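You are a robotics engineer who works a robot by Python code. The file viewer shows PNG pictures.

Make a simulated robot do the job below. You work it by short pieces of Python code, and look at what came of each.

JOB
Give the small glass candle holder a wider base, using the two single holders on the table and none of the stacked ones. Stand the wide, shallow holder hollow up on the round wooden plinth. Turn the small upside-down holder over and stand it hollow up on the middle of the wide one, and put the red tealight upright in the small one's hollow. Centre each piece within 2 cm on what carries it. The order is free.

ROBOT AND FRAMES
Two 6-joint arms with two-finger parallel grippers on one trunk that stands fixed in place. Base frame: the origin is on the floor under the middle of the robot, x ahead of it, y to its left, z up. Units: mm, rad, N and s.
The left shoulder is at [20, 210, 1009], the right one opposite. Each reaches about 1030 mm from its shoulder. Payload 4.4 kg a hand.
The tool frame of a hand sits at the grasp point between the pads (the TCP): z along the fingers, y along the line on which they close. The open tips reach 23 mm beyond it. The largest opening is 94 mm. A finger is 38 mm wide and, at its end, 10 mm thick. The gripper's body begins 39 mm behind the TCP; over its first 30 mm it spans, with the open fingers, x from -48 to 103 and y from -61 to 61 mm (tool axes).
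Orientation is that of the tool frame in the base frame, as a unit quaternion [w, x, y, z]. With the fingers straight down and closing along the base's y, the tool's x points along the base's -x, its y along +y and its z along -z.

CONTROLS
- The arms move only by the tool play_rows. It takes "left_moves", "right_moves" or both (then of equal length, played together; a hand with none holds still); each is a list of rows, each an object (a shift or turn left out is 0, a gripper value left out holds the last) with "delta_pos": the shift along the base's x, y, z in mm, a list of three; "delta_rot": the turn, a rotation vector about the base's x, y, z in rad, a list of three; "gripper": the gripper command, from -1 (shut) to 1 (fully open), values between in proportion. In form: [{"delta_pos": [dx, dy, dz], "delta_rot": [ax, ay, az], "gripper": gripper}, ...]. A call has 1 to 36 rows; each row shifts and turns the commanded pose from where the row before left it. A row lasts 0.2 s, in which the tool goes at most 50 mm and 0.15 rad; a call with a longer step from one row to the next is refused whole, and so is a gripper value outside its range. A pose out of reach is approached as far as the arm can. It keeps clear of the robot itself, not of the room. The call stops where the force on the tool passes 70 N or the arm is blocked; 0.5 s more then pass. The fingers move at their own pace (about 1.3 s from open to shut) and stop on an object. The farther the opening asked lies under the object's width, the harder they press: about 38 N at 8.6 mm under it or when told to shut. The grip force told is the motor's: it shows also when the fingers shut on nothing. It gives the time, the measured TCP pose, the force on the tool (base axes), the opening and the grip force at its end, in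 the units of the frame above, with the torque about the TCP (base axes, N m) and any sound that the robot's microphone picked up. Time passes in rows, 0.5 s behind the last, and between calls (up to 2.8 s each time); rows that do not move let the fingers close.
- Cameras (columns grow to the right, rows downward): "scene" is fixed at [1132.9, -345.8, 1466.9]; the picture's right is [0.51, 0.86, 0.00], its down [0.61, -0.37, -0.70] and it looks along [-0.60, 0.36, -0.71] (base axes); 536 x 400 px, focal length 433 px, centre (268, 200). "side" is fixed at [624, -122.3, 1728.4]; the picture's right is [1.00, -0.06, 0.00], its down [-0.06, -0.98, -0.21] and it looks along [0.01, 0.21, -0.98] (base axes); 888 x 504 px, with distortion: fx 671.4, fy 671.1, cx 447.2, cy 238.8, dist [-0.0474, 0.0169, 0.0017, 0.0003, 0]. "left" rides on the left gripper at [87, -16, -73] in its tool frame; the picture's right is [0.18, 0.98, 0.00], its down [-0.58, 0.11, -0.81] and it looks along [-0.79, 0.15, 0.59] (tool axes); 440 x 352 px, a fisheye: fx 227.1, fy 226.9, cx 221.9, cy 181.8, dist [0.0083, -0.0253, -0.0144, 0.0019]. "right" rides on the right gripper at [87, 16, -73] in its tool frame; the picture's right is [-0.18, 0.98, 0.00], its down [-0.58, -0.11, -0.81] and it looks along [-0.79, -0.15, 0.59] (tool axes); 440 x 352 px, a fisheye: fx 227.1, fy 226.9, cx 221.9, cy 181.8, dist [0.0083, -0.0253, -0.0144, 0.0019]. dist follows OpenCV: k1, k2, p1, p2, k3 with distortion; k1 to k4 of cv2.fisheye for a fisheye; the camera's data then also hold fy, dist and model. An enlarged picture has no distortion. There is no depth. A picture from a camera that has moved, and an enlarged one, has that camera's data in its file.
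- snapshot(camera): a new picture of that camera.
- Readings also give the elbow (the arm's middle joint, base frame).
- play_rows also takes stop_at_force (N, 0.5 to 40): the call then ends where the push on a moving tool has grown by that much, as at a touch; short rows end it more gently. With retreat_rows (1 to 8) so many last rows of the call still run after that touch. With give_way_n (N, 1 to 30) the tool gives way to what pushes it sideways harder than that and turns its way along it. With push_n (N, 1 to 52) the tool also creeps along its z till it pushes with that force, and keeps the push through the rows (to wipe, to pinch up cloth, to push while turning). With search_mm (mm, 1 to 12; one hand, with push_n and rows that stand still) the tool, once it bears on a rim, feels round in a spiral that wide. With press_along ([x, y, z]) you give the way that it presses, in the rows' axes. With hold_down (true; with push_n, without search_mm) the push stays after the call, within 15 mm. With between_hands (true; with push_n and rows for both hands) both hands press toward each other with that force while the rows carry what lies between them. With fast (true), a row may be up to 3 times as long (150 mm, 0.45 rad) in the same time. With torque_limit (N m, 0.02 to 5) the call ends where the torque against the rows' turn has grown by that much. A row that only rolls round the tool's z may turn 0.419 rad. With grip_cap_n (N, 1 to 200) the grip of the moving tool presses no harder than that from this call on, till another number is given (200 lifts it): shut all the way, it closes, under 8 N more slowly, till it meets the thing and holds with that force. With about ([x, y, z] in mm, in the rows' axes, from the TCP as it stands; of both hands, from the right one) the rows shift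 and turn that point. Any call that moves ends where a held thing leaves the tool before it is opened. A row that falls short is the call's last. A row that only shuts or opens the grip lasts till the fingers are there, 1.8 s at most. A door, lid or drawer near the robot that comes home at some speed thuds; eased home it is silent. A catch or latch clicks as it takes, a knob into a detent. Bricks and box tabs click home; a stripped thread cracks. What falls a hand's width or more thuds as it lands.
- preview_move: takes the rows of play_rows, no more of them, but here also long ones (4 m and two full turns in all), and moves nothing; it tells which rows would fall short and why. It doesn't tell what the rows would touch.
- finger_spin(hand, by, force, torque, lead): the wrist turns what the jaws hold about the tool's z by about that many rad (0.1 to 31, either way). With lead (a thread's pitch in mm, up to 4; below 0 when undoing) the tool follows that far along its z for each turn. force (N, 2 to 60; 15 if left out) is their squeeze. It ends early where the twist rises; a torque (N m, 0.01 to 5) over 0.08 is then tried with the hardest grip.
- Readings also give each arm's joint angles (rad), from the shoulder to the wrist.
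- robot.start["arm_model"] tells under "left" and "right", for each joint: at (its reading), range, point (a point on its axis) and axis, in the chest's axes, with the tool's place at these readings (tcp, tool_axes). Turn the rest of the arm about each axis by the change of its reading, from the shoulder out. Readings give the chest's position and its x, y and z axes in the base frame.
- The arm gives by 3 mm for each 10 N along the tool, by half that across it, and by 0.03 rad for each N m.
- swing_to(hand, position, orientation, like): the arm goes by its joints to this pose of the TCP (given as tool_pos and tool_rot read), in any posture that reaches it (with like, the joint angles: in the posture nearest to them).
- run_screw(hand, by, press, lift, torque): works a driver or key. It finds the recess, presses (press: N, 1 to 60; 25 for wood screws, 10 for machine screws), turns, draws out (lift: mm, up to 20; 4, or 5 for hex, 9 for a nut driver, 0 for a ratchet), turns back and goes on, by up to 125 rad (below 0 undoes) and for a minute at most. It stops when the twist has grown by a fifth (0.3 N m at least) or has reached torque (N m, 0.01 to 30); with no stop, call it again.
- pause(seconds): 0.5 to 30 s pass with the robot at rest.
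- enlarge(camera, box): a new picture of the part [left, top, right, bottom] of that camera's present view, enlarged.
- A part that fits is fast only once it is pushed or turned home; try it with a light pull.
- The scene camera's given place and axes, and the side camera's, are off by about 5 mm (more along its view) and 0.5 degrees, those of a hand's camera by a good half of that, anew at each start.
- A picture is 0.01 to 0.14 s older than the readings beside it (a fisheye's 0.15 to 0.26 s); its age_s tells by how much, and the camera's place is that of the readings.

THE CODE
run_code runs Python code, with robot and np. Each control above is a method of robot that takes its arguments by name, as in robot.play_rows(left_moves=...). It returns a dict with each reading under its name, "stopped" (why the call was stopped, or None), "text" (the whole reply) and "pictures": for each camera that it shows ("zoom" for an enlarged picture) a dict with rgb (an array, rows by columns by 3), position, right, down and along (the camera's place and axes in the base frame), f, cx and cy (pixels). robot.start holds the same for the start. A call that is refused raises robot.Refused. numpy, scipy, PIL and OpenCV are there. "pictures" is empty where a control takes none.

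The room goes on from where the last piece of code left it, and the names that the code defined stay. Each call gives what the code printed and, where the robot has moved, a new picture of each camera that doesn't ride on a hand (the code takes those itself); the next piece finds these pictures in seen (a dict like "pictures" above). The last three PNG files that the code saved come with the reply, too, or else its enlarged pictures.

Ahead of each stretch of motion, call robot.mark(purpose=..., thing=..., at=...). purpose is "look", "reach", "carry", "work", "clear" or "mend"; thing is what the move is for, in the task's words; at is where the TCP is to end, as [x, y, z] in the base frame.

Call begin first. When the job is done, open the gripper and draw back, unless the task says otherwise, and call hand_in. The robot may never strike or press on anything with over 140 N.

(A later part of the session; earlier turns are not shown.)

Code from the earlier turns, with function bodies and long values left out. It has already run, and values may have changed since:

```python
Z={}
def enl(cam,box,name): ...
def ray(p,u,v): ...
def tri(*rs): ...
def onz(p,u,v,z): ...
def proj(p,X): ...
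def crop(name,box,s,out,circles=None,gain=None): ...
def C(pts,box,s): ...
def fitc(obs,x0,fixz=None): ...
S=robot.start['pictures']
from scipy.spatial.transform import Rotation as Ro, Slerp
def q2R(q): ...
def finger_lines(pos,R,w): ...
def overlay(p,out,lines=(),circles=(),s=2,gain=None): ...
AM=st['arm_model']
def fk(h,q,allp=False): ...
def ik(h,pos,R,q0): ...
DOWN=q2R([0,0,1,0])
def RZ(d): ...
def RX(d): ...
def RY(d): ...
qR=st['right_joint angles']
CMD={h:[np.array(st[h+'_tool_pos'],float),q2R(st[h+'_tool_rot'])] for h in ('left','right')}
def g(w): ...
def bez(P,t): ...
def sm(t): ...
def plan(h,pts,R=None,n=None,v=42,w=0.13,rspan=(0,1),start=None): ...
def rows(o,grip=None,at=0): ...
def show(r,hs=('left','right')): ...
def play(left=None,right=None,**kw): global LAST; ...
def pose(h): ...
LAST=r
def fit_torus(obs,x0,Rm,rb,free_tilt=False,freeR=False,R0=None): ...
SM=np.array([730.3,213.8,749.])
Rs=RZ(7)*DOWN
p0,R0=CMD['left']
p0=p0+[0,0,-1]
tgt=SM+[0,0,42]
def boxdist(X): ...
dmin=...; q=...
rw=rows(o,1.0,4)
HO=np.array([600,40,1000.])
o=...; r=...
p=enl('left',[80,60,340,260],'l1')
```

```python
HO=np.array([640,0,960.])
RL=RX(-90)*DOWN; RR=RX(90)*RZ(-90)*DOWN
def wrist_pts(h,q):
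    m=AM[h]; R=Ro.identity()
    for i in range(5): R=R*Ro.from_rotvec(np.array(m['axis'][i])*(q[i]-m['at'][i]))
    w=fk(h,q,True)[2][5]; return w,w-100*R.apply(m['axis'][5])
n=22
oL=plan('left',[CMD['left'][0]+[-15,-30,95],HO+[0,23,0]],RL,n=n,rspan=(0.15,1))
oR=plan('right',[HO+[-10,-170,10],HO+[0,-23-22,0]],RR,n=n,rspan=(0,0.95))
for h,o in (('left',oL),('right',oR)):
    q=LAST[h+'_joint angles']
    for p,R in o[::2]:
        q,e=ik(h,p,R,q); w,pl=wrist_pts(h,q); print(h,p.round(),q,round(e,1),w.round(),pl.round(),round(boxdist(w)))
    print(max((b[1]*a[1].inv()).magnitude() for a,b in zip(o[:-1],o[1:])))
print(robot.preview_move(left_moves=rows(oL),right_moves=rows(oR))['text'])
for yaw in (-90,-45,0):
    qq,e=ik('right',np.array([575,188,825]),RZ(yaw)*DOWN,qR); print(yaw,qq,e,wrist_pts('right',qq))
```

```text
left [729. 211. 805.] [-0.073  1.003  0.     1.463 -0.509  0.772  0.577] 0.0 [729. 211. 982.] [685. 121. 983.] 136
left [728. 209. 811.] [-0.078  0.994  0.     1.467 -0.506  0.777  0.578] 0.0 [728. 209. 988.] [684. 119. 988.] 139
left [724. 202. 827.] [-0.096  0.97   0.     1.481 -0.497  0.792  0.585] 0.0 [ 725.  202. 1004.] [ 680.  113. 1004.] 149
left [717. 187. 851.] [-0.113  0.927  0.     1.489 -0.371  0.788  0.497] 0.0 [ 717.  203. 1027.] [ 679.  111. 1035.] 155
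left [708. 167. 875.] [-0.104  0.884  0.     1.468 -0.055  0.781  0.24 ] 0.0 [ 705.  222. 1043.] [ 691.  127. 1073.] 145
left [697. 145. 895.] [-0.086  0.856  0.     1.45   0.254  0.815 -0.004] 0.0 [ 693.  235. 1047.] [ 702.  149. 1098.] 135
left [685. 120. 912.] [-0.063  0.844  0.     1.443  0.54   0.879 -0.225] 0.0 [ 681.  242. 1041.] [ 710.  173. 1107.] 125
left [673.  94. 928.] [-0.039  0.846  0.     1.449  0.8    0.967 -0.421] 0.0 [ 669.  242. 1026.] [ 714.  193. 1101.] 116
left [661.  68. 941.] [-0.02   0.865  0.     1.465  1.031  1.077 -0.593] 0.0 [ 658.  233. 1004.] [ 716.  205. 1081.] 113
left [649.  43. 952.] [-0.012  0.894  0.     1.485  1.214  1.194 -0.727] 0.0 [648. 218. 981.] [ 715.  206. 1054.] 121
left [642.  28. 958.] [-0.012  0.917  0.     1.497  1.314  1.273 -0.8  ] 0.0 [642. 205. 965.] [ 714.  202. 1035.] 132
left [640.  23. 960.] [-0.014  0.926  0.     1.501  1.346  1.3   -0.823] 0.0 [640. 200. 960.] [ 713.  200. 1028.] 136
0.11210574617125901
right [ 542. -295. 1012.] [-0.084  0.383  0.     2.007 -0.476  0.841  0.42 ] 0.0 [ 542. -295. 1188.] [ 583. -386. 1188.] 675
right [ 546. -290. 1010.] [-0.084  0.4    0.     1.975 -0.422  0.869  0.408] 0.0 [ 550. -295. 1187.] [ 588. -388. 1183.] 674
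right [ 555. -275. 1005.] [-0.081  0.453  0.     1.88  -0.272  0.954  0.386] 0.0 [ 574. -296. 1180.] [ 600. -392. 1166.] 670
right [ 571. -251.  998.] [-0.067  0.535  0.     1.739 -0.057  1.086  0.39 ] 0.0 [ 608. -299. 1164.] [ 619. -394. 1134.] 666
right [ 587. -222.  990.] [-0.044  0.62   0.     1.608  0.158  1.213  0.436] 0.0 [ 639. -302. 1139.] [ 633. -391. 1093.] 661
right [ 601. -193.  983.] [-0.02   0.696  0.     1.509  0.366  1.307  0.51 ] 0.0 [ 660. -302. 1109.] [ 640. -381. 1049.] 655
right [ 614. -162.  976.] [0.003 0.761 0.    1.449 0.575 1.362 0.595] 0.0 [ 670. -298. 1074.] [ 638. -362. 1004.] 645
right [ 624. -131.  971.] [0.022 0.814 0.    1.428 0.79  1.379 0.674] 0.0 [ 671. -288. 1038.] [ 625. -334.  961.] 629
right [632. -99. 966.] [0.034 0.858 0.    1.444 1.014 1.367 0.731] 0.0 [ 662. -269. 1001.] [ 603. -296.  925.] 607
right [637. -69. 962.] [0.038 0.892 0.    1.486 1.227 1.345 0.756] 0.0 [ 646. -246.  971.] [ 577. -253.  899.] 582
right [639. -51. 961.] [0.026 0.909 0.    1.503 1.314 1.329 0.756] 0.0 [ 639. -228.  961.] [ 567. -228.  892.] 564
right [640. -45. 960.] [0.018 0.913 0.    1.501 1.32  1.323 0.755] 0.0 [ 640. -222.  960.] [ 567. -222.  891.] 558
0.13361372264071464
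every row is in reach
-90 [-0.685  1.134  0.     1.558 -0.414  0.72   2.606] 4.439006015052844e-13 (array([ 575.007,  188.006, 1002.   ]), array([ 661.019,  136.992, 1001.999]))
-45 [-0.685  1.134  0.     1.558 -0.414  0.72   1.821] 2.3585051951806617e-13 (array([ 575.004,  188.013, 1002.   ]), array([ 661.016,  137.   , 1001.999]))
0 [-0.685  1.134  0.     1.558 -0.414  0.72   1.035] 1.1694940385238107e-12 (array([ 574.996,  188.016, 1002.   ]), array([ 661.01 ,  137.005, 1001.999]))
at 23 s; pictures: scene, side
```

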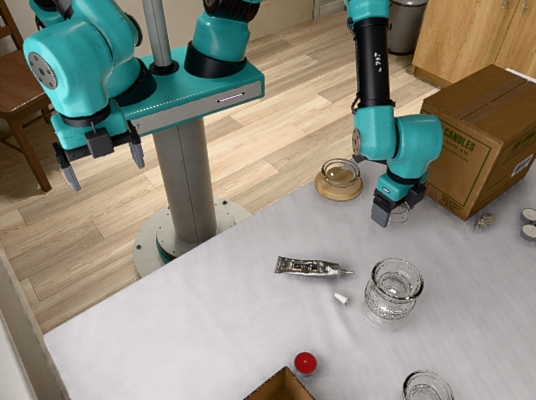

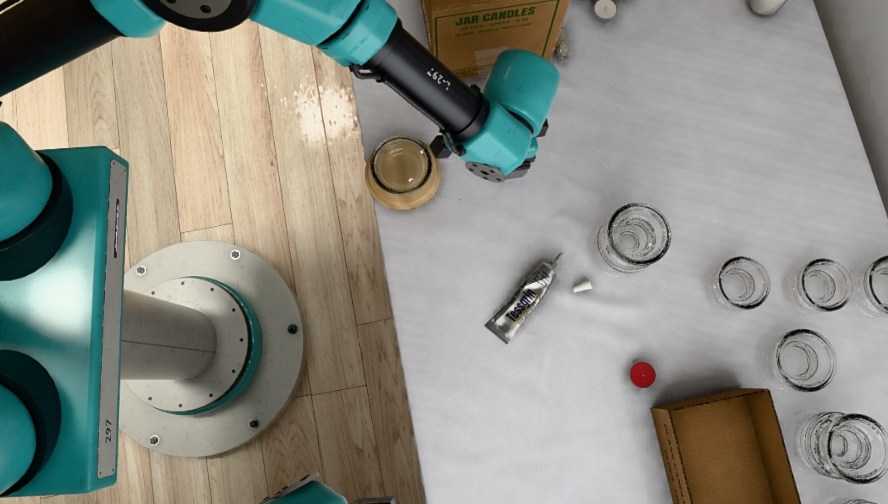

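```python
robot.mark(purpose='carry',thing='small holder (turn it over by a handover)',at=(HO+[0,23,0]).tolist())
r=play(left=rows(oL),right=rows(oR))
def look_ho():
    c=proj(S['side'],HO)[0]; c2=proj(S['scene'],HO)[0]
    p3=enl('side',[int(c[0]-74),int(c[1]-42),int(c[0]+74),int(c[1]+42)],'s2'); p2=enl('scene',[int(c2[0]-52),int(c2[1]-42),int(c2[0]+52),int(c2[1]+42)],'s1'); p=enl('right',[100,30,360,240],'r1')
    fl=finger_lines(*pose('left'),LAST['left_gripper_width'])+finger_lines(*pose('right'),LAST['right_gripper_width'])
    P,R=pose('left'); circ=[(P+R.apply([0,0,21]),38,(255,0,0),R),(P+R.apply([0,0,0]),25,(0,255,0),R)]
    overlay(p,'a.png',fl,circ,s=2.5); overlay(p2,'b.png',fl,circ); overlay(p3,'c.png',s=1.8)
look_ho()
```

```text
t 28.1 stopped None
left pos [638.6, 23.0, 958.7] cmd [640.  23. 960.] roterr [ 0.     0.001 -0.001] F [-0.5, 0.4, -1.5] T [0.03, -0.02, -0.01] w 74.3 gf 22.4
right pos [640.8, -44.0, 958.9] cmd [640. -45. 960.] roterr [-0.006 -0.     0.002] F [-0.3, -0.6, -0.1] T [-0.02, 0.0, 0.03] w 94.1 gf 0.0
s2 (505, 888, 3) {'position': array([ 624. , -122.3, 1728.4]), 'right': array([ 0.998, -0.061,  0.   ]), 'down': array([-0.06 , -0.977, -0.206]), 'along': array([ 0.013,  0.206, -0.979]), 'f': 4023.2, 'cx': 403.2, 'cy': 59.2, 'age_s': 0.119}
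s1 (400, 536, 3) {'position': array([1132.9, -345.8, 1466.9]), 'right': array([0.514, 0.858, 0.   ]), 'down': array([ 0.612, -0.367, -0.701]), 'along': array([-0.601,  0.36 , -0.714]), 'f': 2060.3, 'cx': 158.5, 'cy': 395.2, 'age_s': 0.098}
r1 (440, 440, 3) {'position': array([ 654.8, -117.3, 1045.4]), 'right': array([ 0.983, -0.001, -0.184]), 'down': array([-0.11 , -0.807, -0.58 ]), 'along': array([-0.148,  0.59 , -0.794]), 'f': 270.4, 'cx': 200.2, 'cy': 310.8, 'age_s': 0.21}
at 28 s; pictures: scene, side, a.png, b.png, c.png
```

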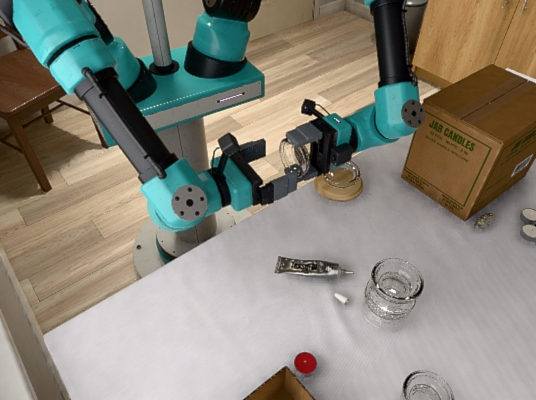

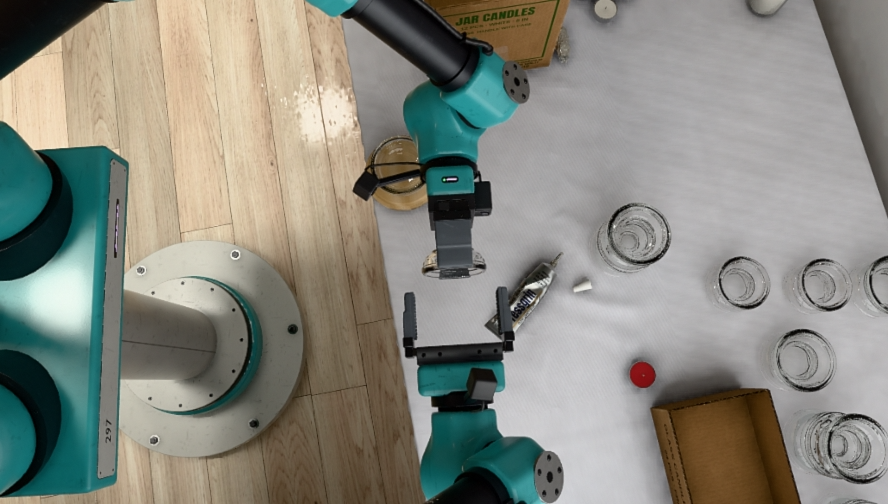

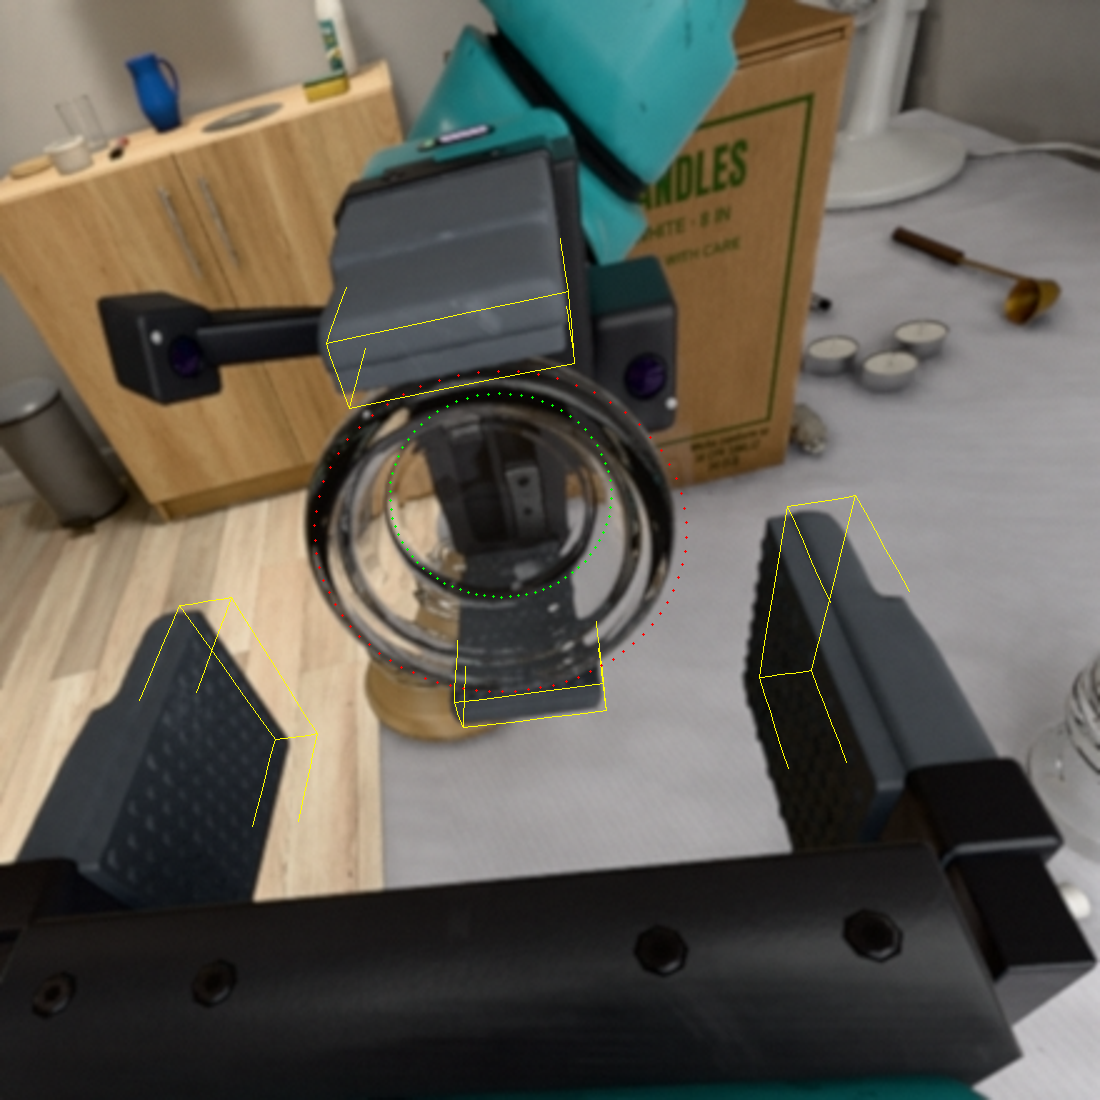

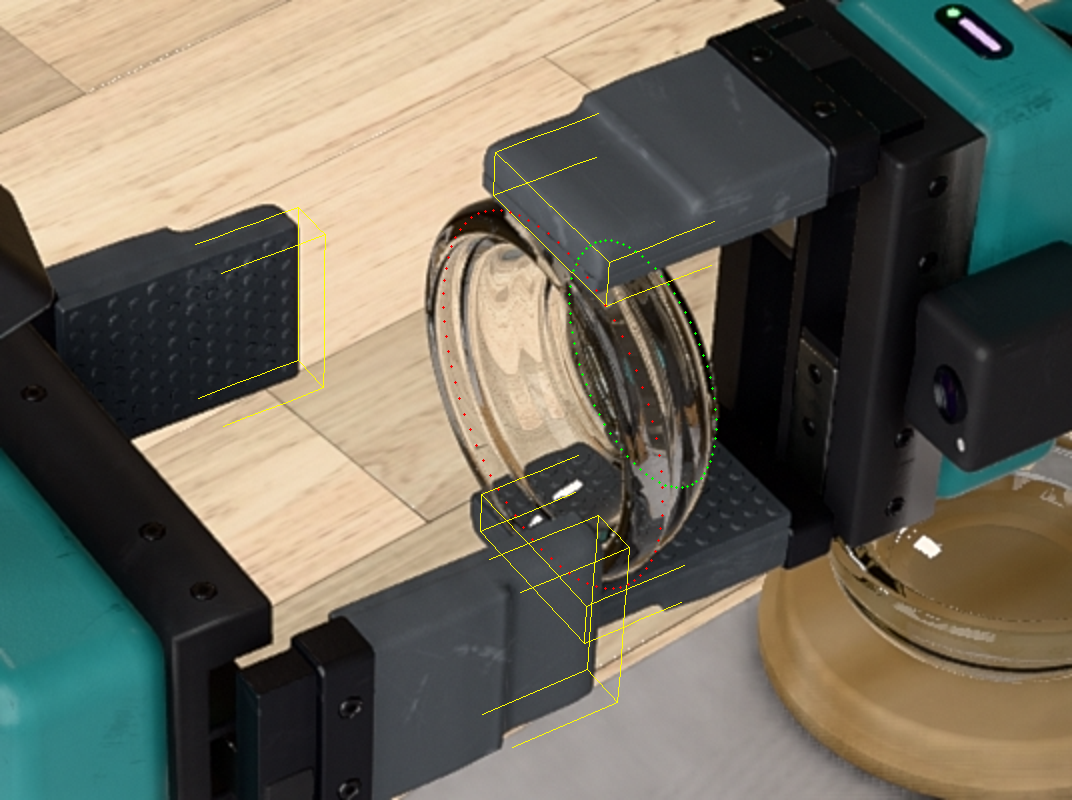

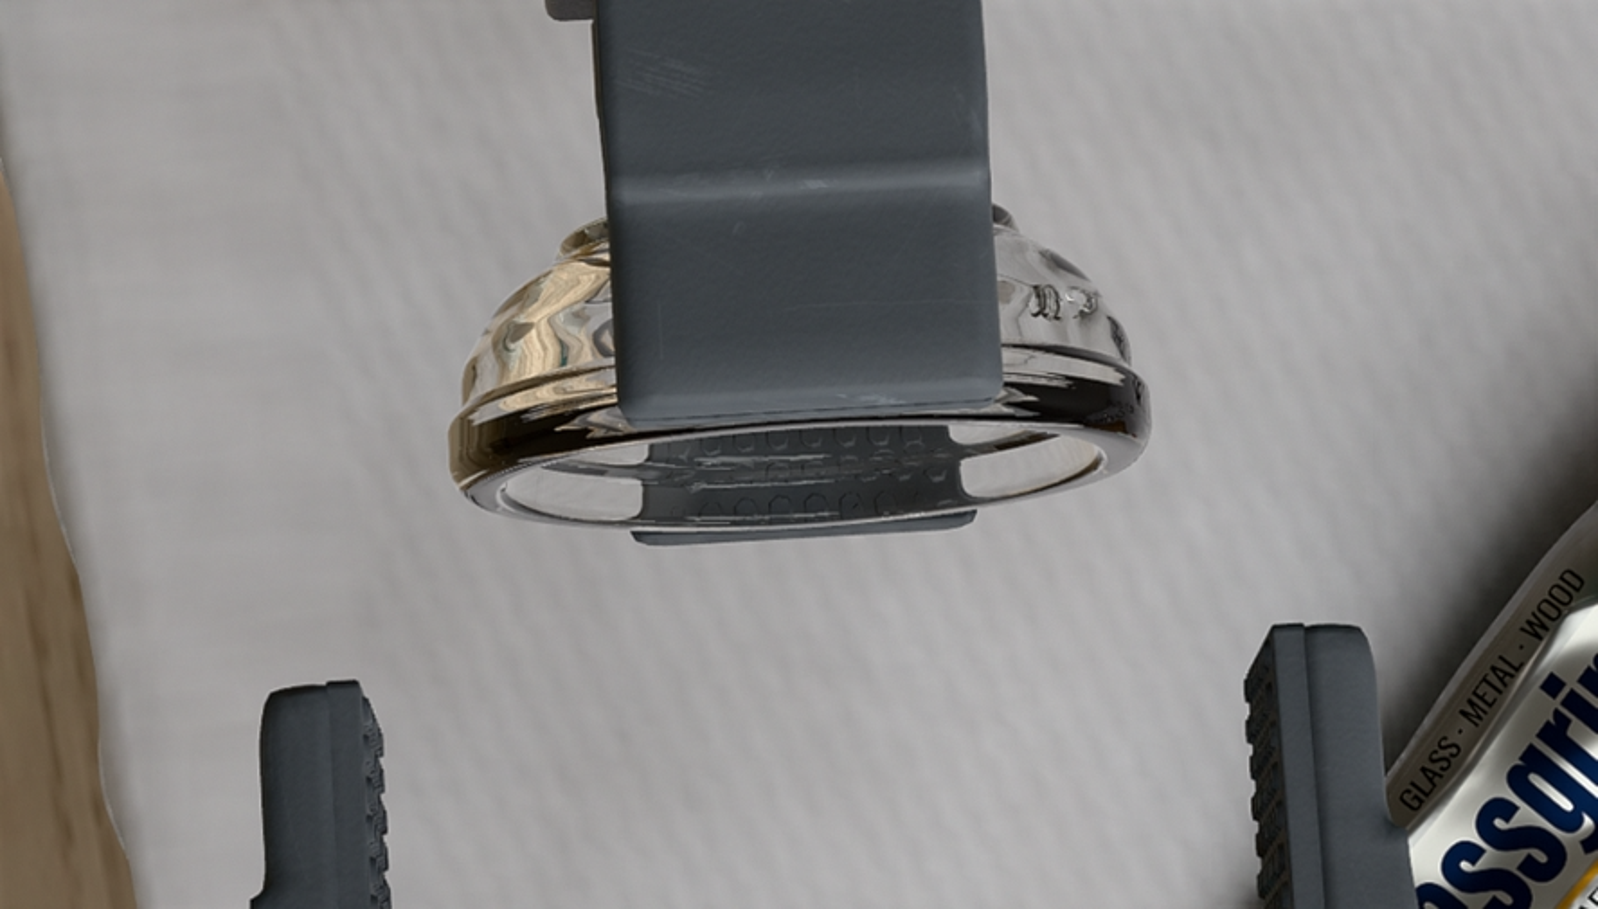

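```python
p=Z['s2']
for n,(u,v,z) in dict(rimL=(462,492,958.7),rimR=(1140,452,958.7),bandL0=(450,474,958.7),bandL1=(449,424,958.7),bandR0=(1151,435,958.7),bandR1=(1148,385,958.7),stepL=(462,408,958.7),bodyL=(466,365,958.7),bodyL2=(497,308,958.7),bodyL3=(558,262,958.7),footL=(561,240,958.7),footR=(1012,214,958.7),
   tipL=(358,681,977.9),tipR=(1272,625,977.9),tipLb=(383,712,939.9),tipRb=(1246,680,939.9),ltipA=(640,545,921.5),ltipB=(970,525,921.5),ltipC=(630,423,996),ltipD=(995,400,996)).items():
    print(n,onz(p,u/1.8,v/1.8,z))
```

```text
rimL [603.049  -1.084 958.7  ]
rimR [676.049  -1.198 958.7  ]
bandL0 [601.867   0.947 958.7  ]
bandL1 [602.049   6.386 958.7  ]
bandR0 [677.365   0.575 958.7  ]
bandR1 [677.442   6.033 958.7  ]
stepL [603.539   8.042 958.7  ]
bodyL [604.221  12.705 958.7  ]
bodyL2 [607.898  18.734 958.7  ]
bodyL3 [614.757  23.377 958.7  ]
footL [615.217  25.775 958.7  ]
footR [664.117  25.652 958.7  ]
tipL [591.692 -23.313 977.9  ]
tipR [687.166 -23.274 977.9  ]
tipLb [592.612 -21.87  939.9  ]
tipRb [687.06  -24.129 939.9  ]
ltipA [621.687  -2.462 921.5  ]
ltipB [658.872  -2.464 921.5  ]
ltipC [621.619  -0.879 996.   ]
ltipD [659.09   -0.782 996.   ]
at 28 s; pictures: none, as the robot has not moved
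```

```python
t=CMD['right'][0]+[0,27.3,0]
robot.mark(purpose='reach',thing='small holder (take it from the left hand)',at=t.tolist())
o=plan('right',[t],v=9)
r=play(right=rows(o,g(86))); show(r,['left'])
look_ho()
```

```text
t 29.4 stopped None
right pos [639.0, -17.4, 959.9] cmd [640.  -17.7 960. ] roterr [-0.004 -0.     0.004] F [0.1, 0.0, -0.5] T [-0.01, 0.02, 0.0] w 86.0 gf 0.0
t 29.4 stopped None
left pos [638.7, 23.0, 958.6] cmd [640.  23. 960.] roterr [ 0.     0.001 -0.001] F [0.4, -0.1, -0.8] T [0.02, 0.04, -0.03] w 74.3 gf 22.9
s2 (505, 888, 3) {'position': array([ 624. , -122.3, 1728.4]), 'right': array([ 0.998, -0.061,  0.   ]), 'down': array([-0.06 , -0.977, -0.206]), 'along': array([ 0.013,  0.206, -0.979]), 'f': 4023.2, 'cx': 403.2, 'cy': 59.2, 'age_s': 0.113}
s1 (400, 536, 3) {'position': array([1132.9, -345.8, 1466.9]), 'right': array([0.514, 0.858, 0.   ]), 'down': array([ 0.612, -0.367, -0.701]), 'along': array([-0.601,  0.36 , -0.714]), 'f': 2060.3, 'cx': 158.5, 'cy': 395.2, 'age_s': 0.125}
r1 (440, 440, 3) {'position': array([ 655.1,  -90.8, 1045.8]), 'right': array([ 0.983, -0.001, -0.184]), 'down': array([-0.109, -0.808, -0.579]), 'along': array([-0.148,  0.589, -0.795]), 'f': 270.4, 'cx': 200.2, 'cy': 310.8, 'age_s': 0.204}
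at 29 s; pictures: scene, side, a.png, b.png, c.png
```

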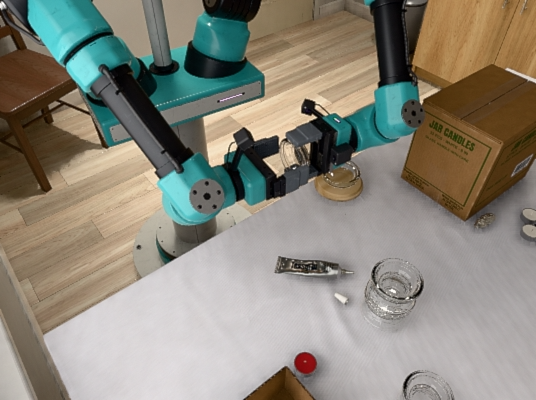

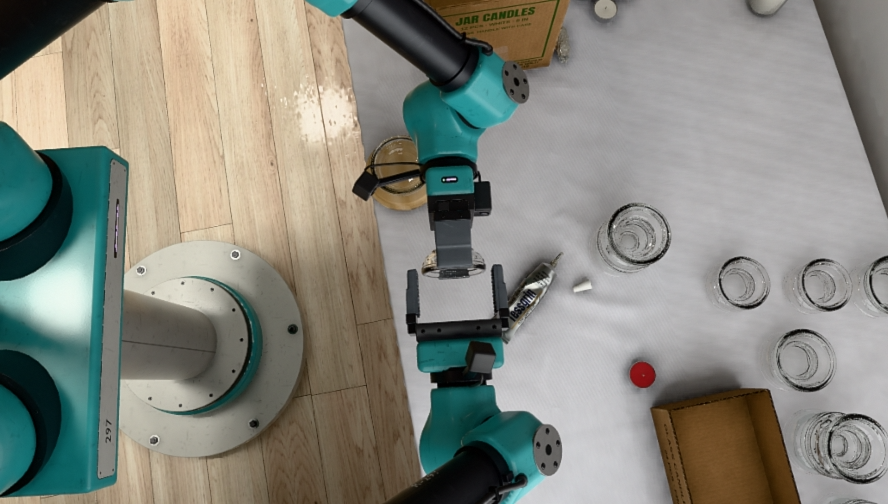

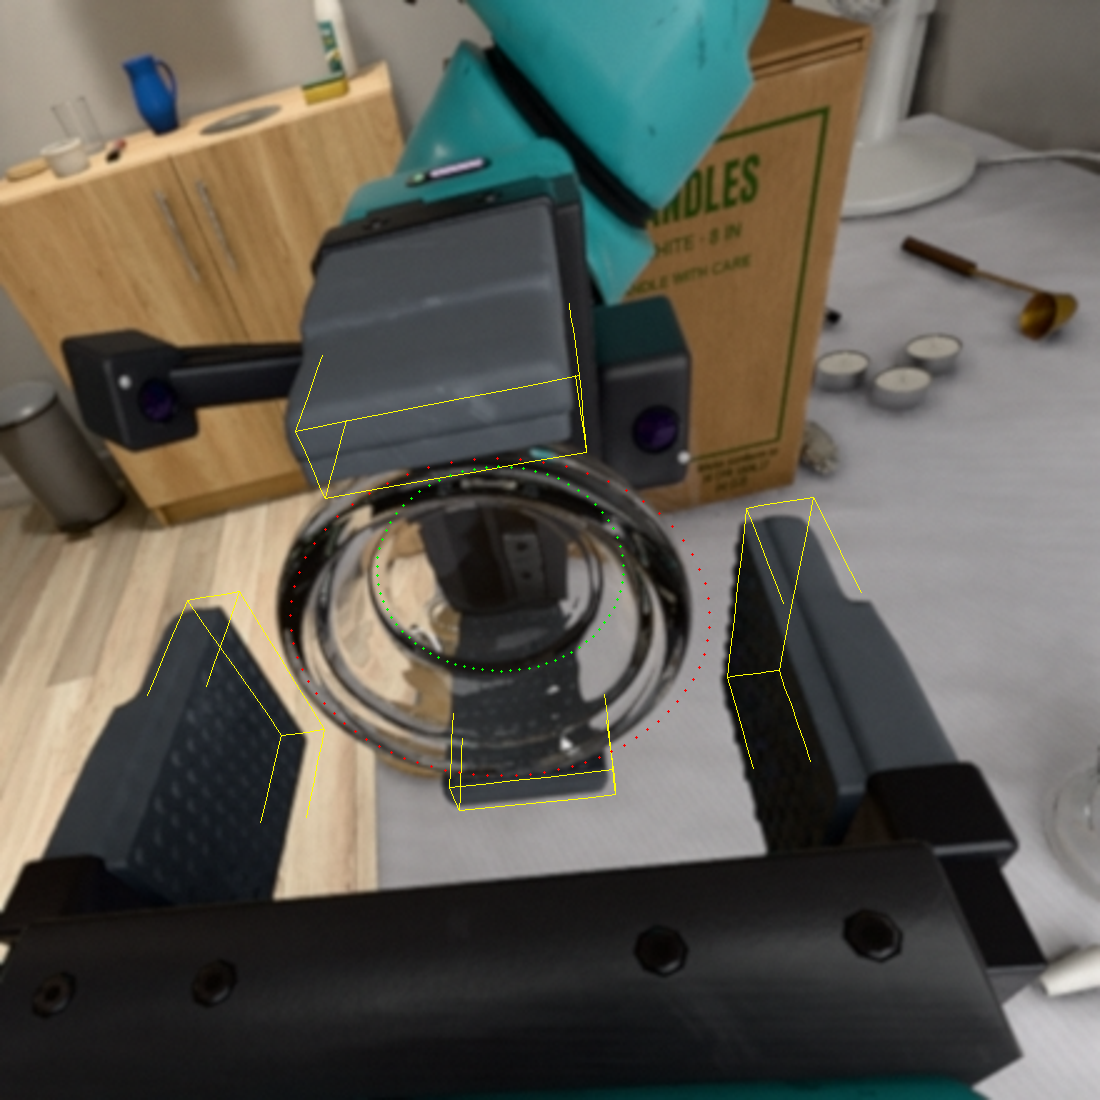

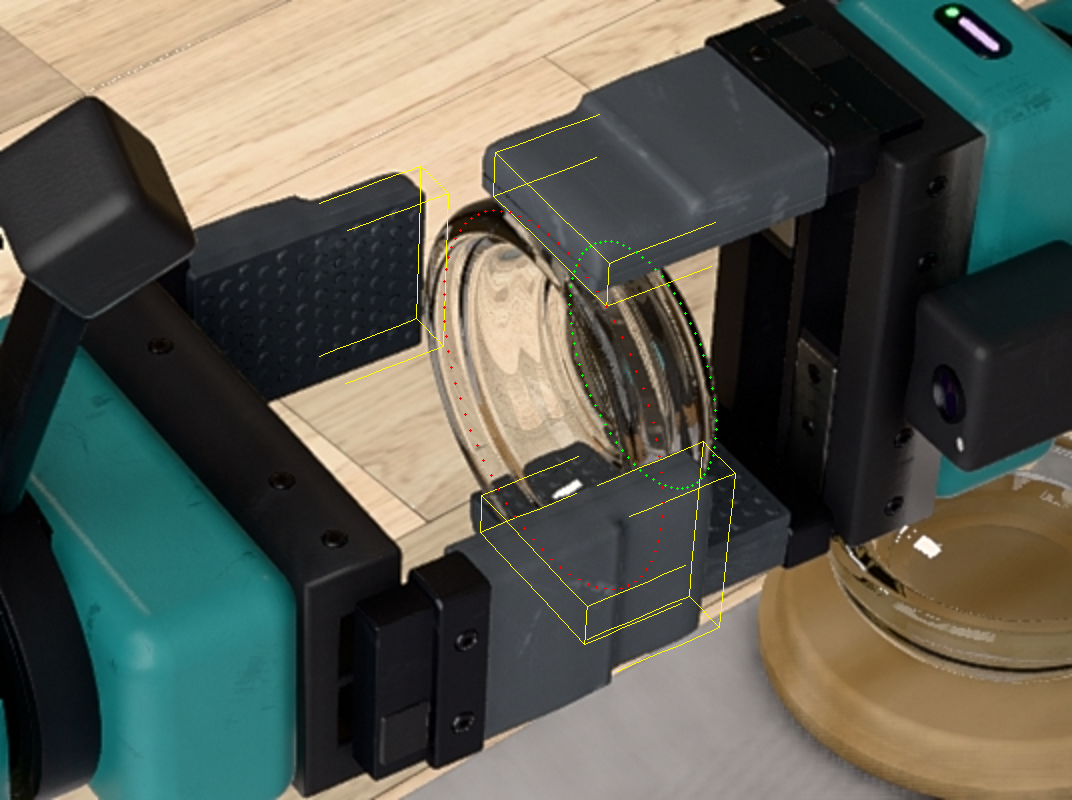

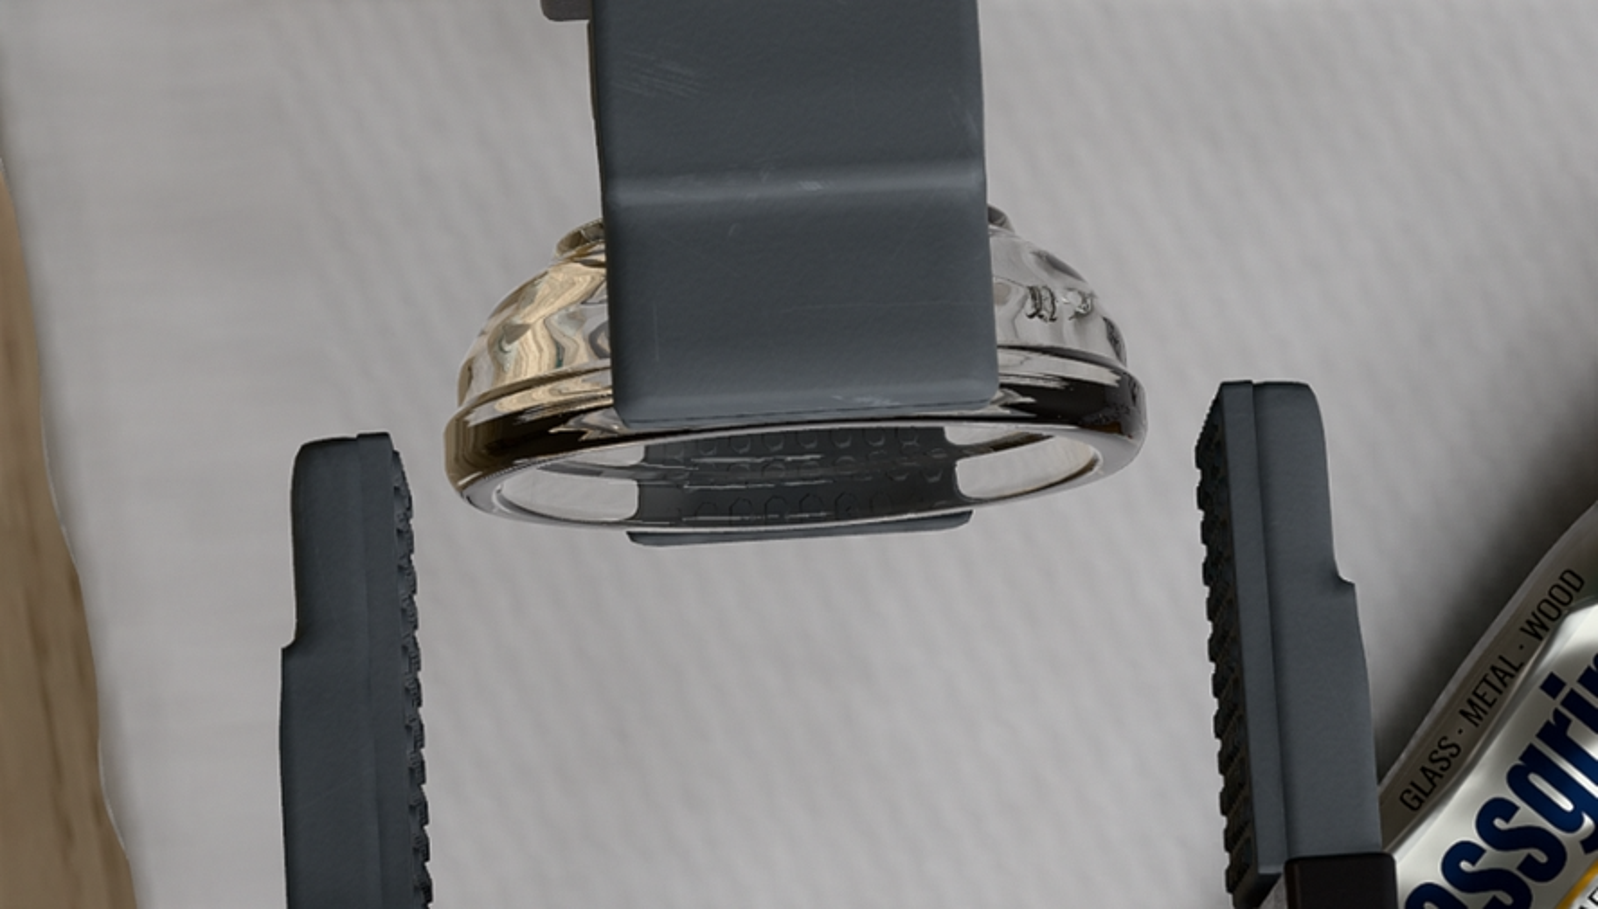

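```python
r=play(right=[{'delta_pos':[-0.5,1.0,-0.5],'gripper':-1},{},{}],grip_cap_n=32); show(r,['left'])
look_ho()
```

```text
t 30.3 stopped None
right pos [637.9, -17.5, 958.6] cmd [639.5 -16.7 959.5] roterr [-0.004 -0.     0.   ] F [-0.6, 0.3, -0.1] T [0.02, 0.03, 0.01] w 75.3 gf 29.8
t 30.3 stopped None
left pos [638.8, 23.1, 958.6] cmd [640.  23. 960.] roterr [0. 0. 0.] F [0.2, 0.5, -1.2] T [0.01, -0.02, 0.01] w 74.3 gf 22.1
s2 (505, 888, 3) {'position': array([ 624. , -122.3, 1728.4]), 'right': array([ 0.998, -0.061,  0.   ]), 'down': array([-0.06 , -0.977, -0.206]), 'along': array([ 0.013,  0.206, -0.979]), 'f': 4023.2, 'cx': 403.2, 'cy': 59.2, 'age_s': 0.109}
s1 (400, 536, 3) {'position': array([1132.9, -345.8, 1466.9]), 'right': array([0.514, 0.858, 0.   ]), 'down': array([ 0.612, -0.367, -0.701]), 'along': array([-0.601,  0.36 , -0.714]), 'f': 2060.3, 'cx': 158.5, 'cy': 395.2, 'age_s': 0.121}
r1 (440, 440, 3) {'position': array([ 654.9,  -90.4, 1045.2]), 'right': array([ 0.983,  0.   , -0.185]), 'down': array([-0.109, -0.809, -0.578]), 'along': array([-0.15 ,  0.588, -0.795]), 'f': 270.4, 'cx': 200.2, 'cy': 310.8, 'age_s': 0.2}
at 30 s; pictures: scene, side, a.png, b.png, c.png
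```

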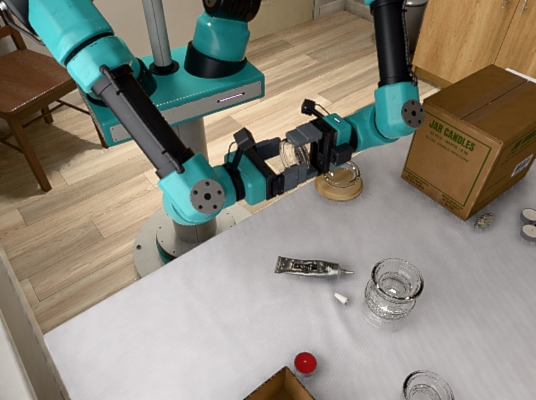

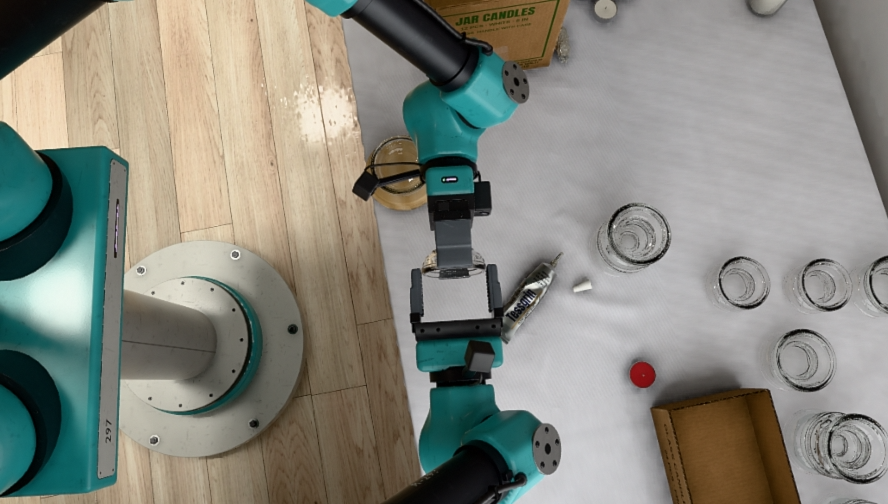

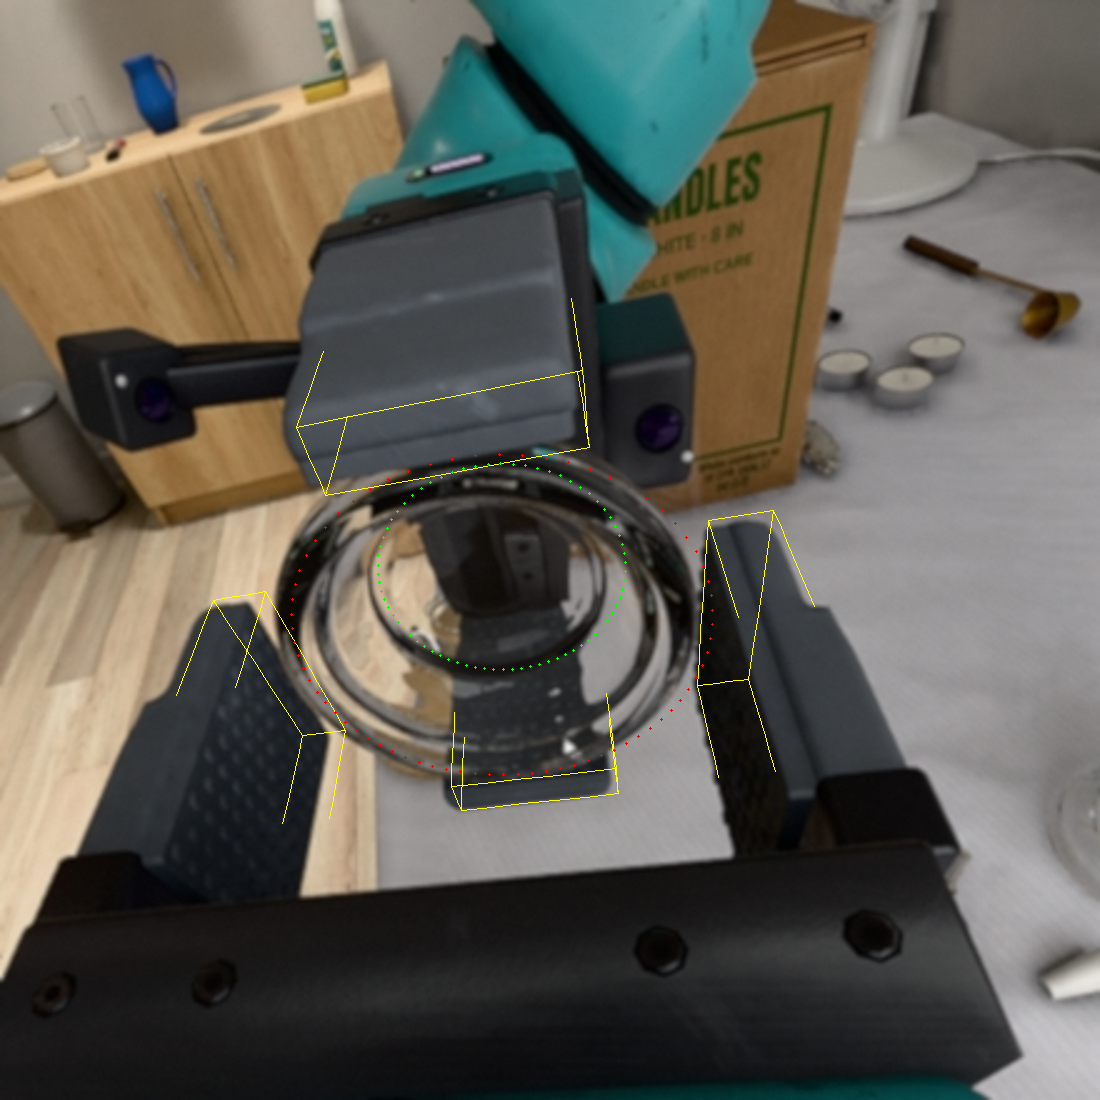

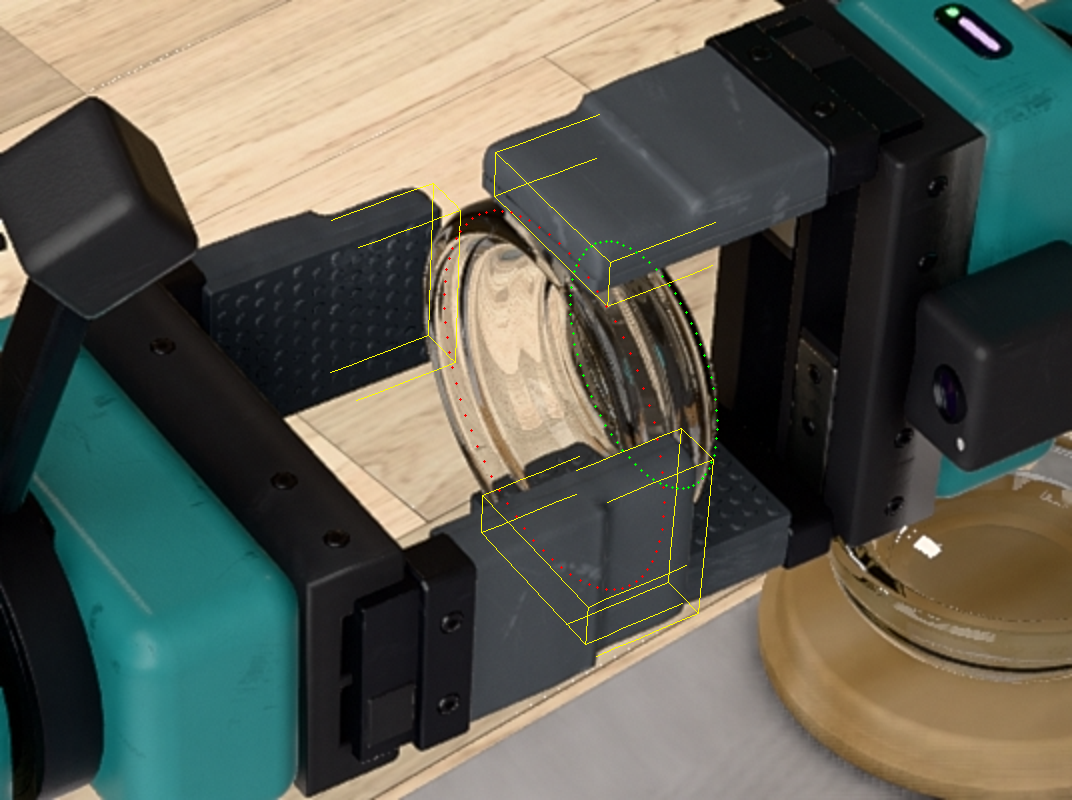

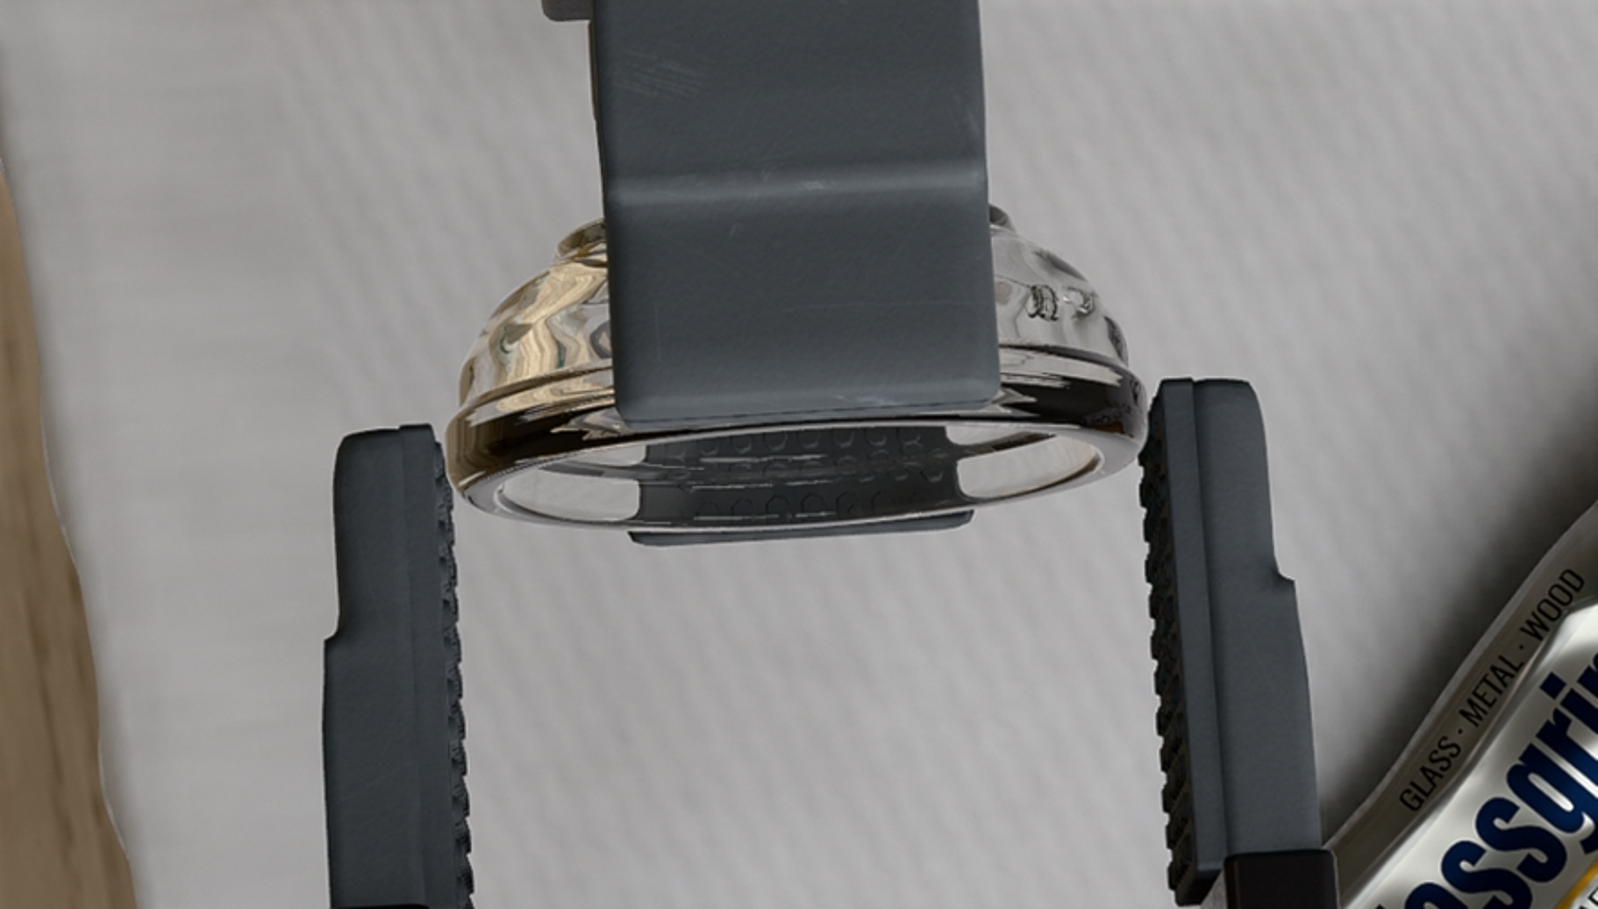

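```python
PARK=np.array([440,400,1060.])
robot.mark(purpose='clear',thing='small holder (left hand lets go)',at=PARK.tolist())
r=play(left=[{'gripper':1.0},{'delta_pos':[0,6,0]},{'delta_pos':[0,14,0]},{'delta_pos':[-2,16,2]}]); show(r,['right'])
look_ho()
pp=dict(Z['s2'],f=3511.9,cx=675.9,cy=623.7)
print(fitc([(pp,[(272,240),(295,160),(350,105),(435,81),(520,104),(578,160),(600,235),(285,300),(588,295)])],[576,187,796,45],796))
```

```text
t 32.0 stopped None
left pos [637.9, 60.6, 963.4] cmd [638.  59. 962.] roterr [0. 0. 0.] F [-0.2, 0.7, -0.7] T [0.03, -0.01, -0.02] w 94.0 gf 0.0
t 32.0 stopped None
right pos [638.0, -17.6, 958.4] cmd [639.5 -16.7 959.5] roterr [-0.006 -0.     0.002] F [-1.1, -0.2, -0.3] T [-0.05, -0.03, -0.04] w 75.3 gf 29.6
s2 (505, 888, 3) {'position': array([ 624. , -122.3, 1728.4]), 'right': array([ 0.998, -0.061,  0.   ]), 'down': array([-0.06 , -0.977, -0.206]), 'along': array([ 0.013,  0.206, -0.979]), 'f': 4023.2, 'cx': 403.2, 'cy': 59.2, 'age_s': 0.1}
s1 (400, 536, 3) {'position': array([1132.9, -345.8, 1466.9]), 'right': array([0.514, 0.858, 0.   ]), 'down': array([ 0.612, -0.367, -0.701]), 'along': array([-0.601,  0.36 , -0.714]), 'f': 2060.3, 'cx': 158.5, 'cy': 395.2, 'age_s': 0.113}
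r1 (440, 440, 3) {'position': array([ 654.9,  -90.4, 1045.1]), 'right': array([ 0.983, -0.   , -0.185]), 'down': array([-0.109, -0.809, -0.577]), 'along': array([-0.149,  0.588, -0.795]), 'f': 270.4, 'cx': 200.2, 'cy': 310.8, 'age_s': 0.225}
(array([576.142, 187.336, 794.115,  45.479]), np.float64(0.18))
at 32 s; pictures: scene, side, a.png, b.png, c.png
```

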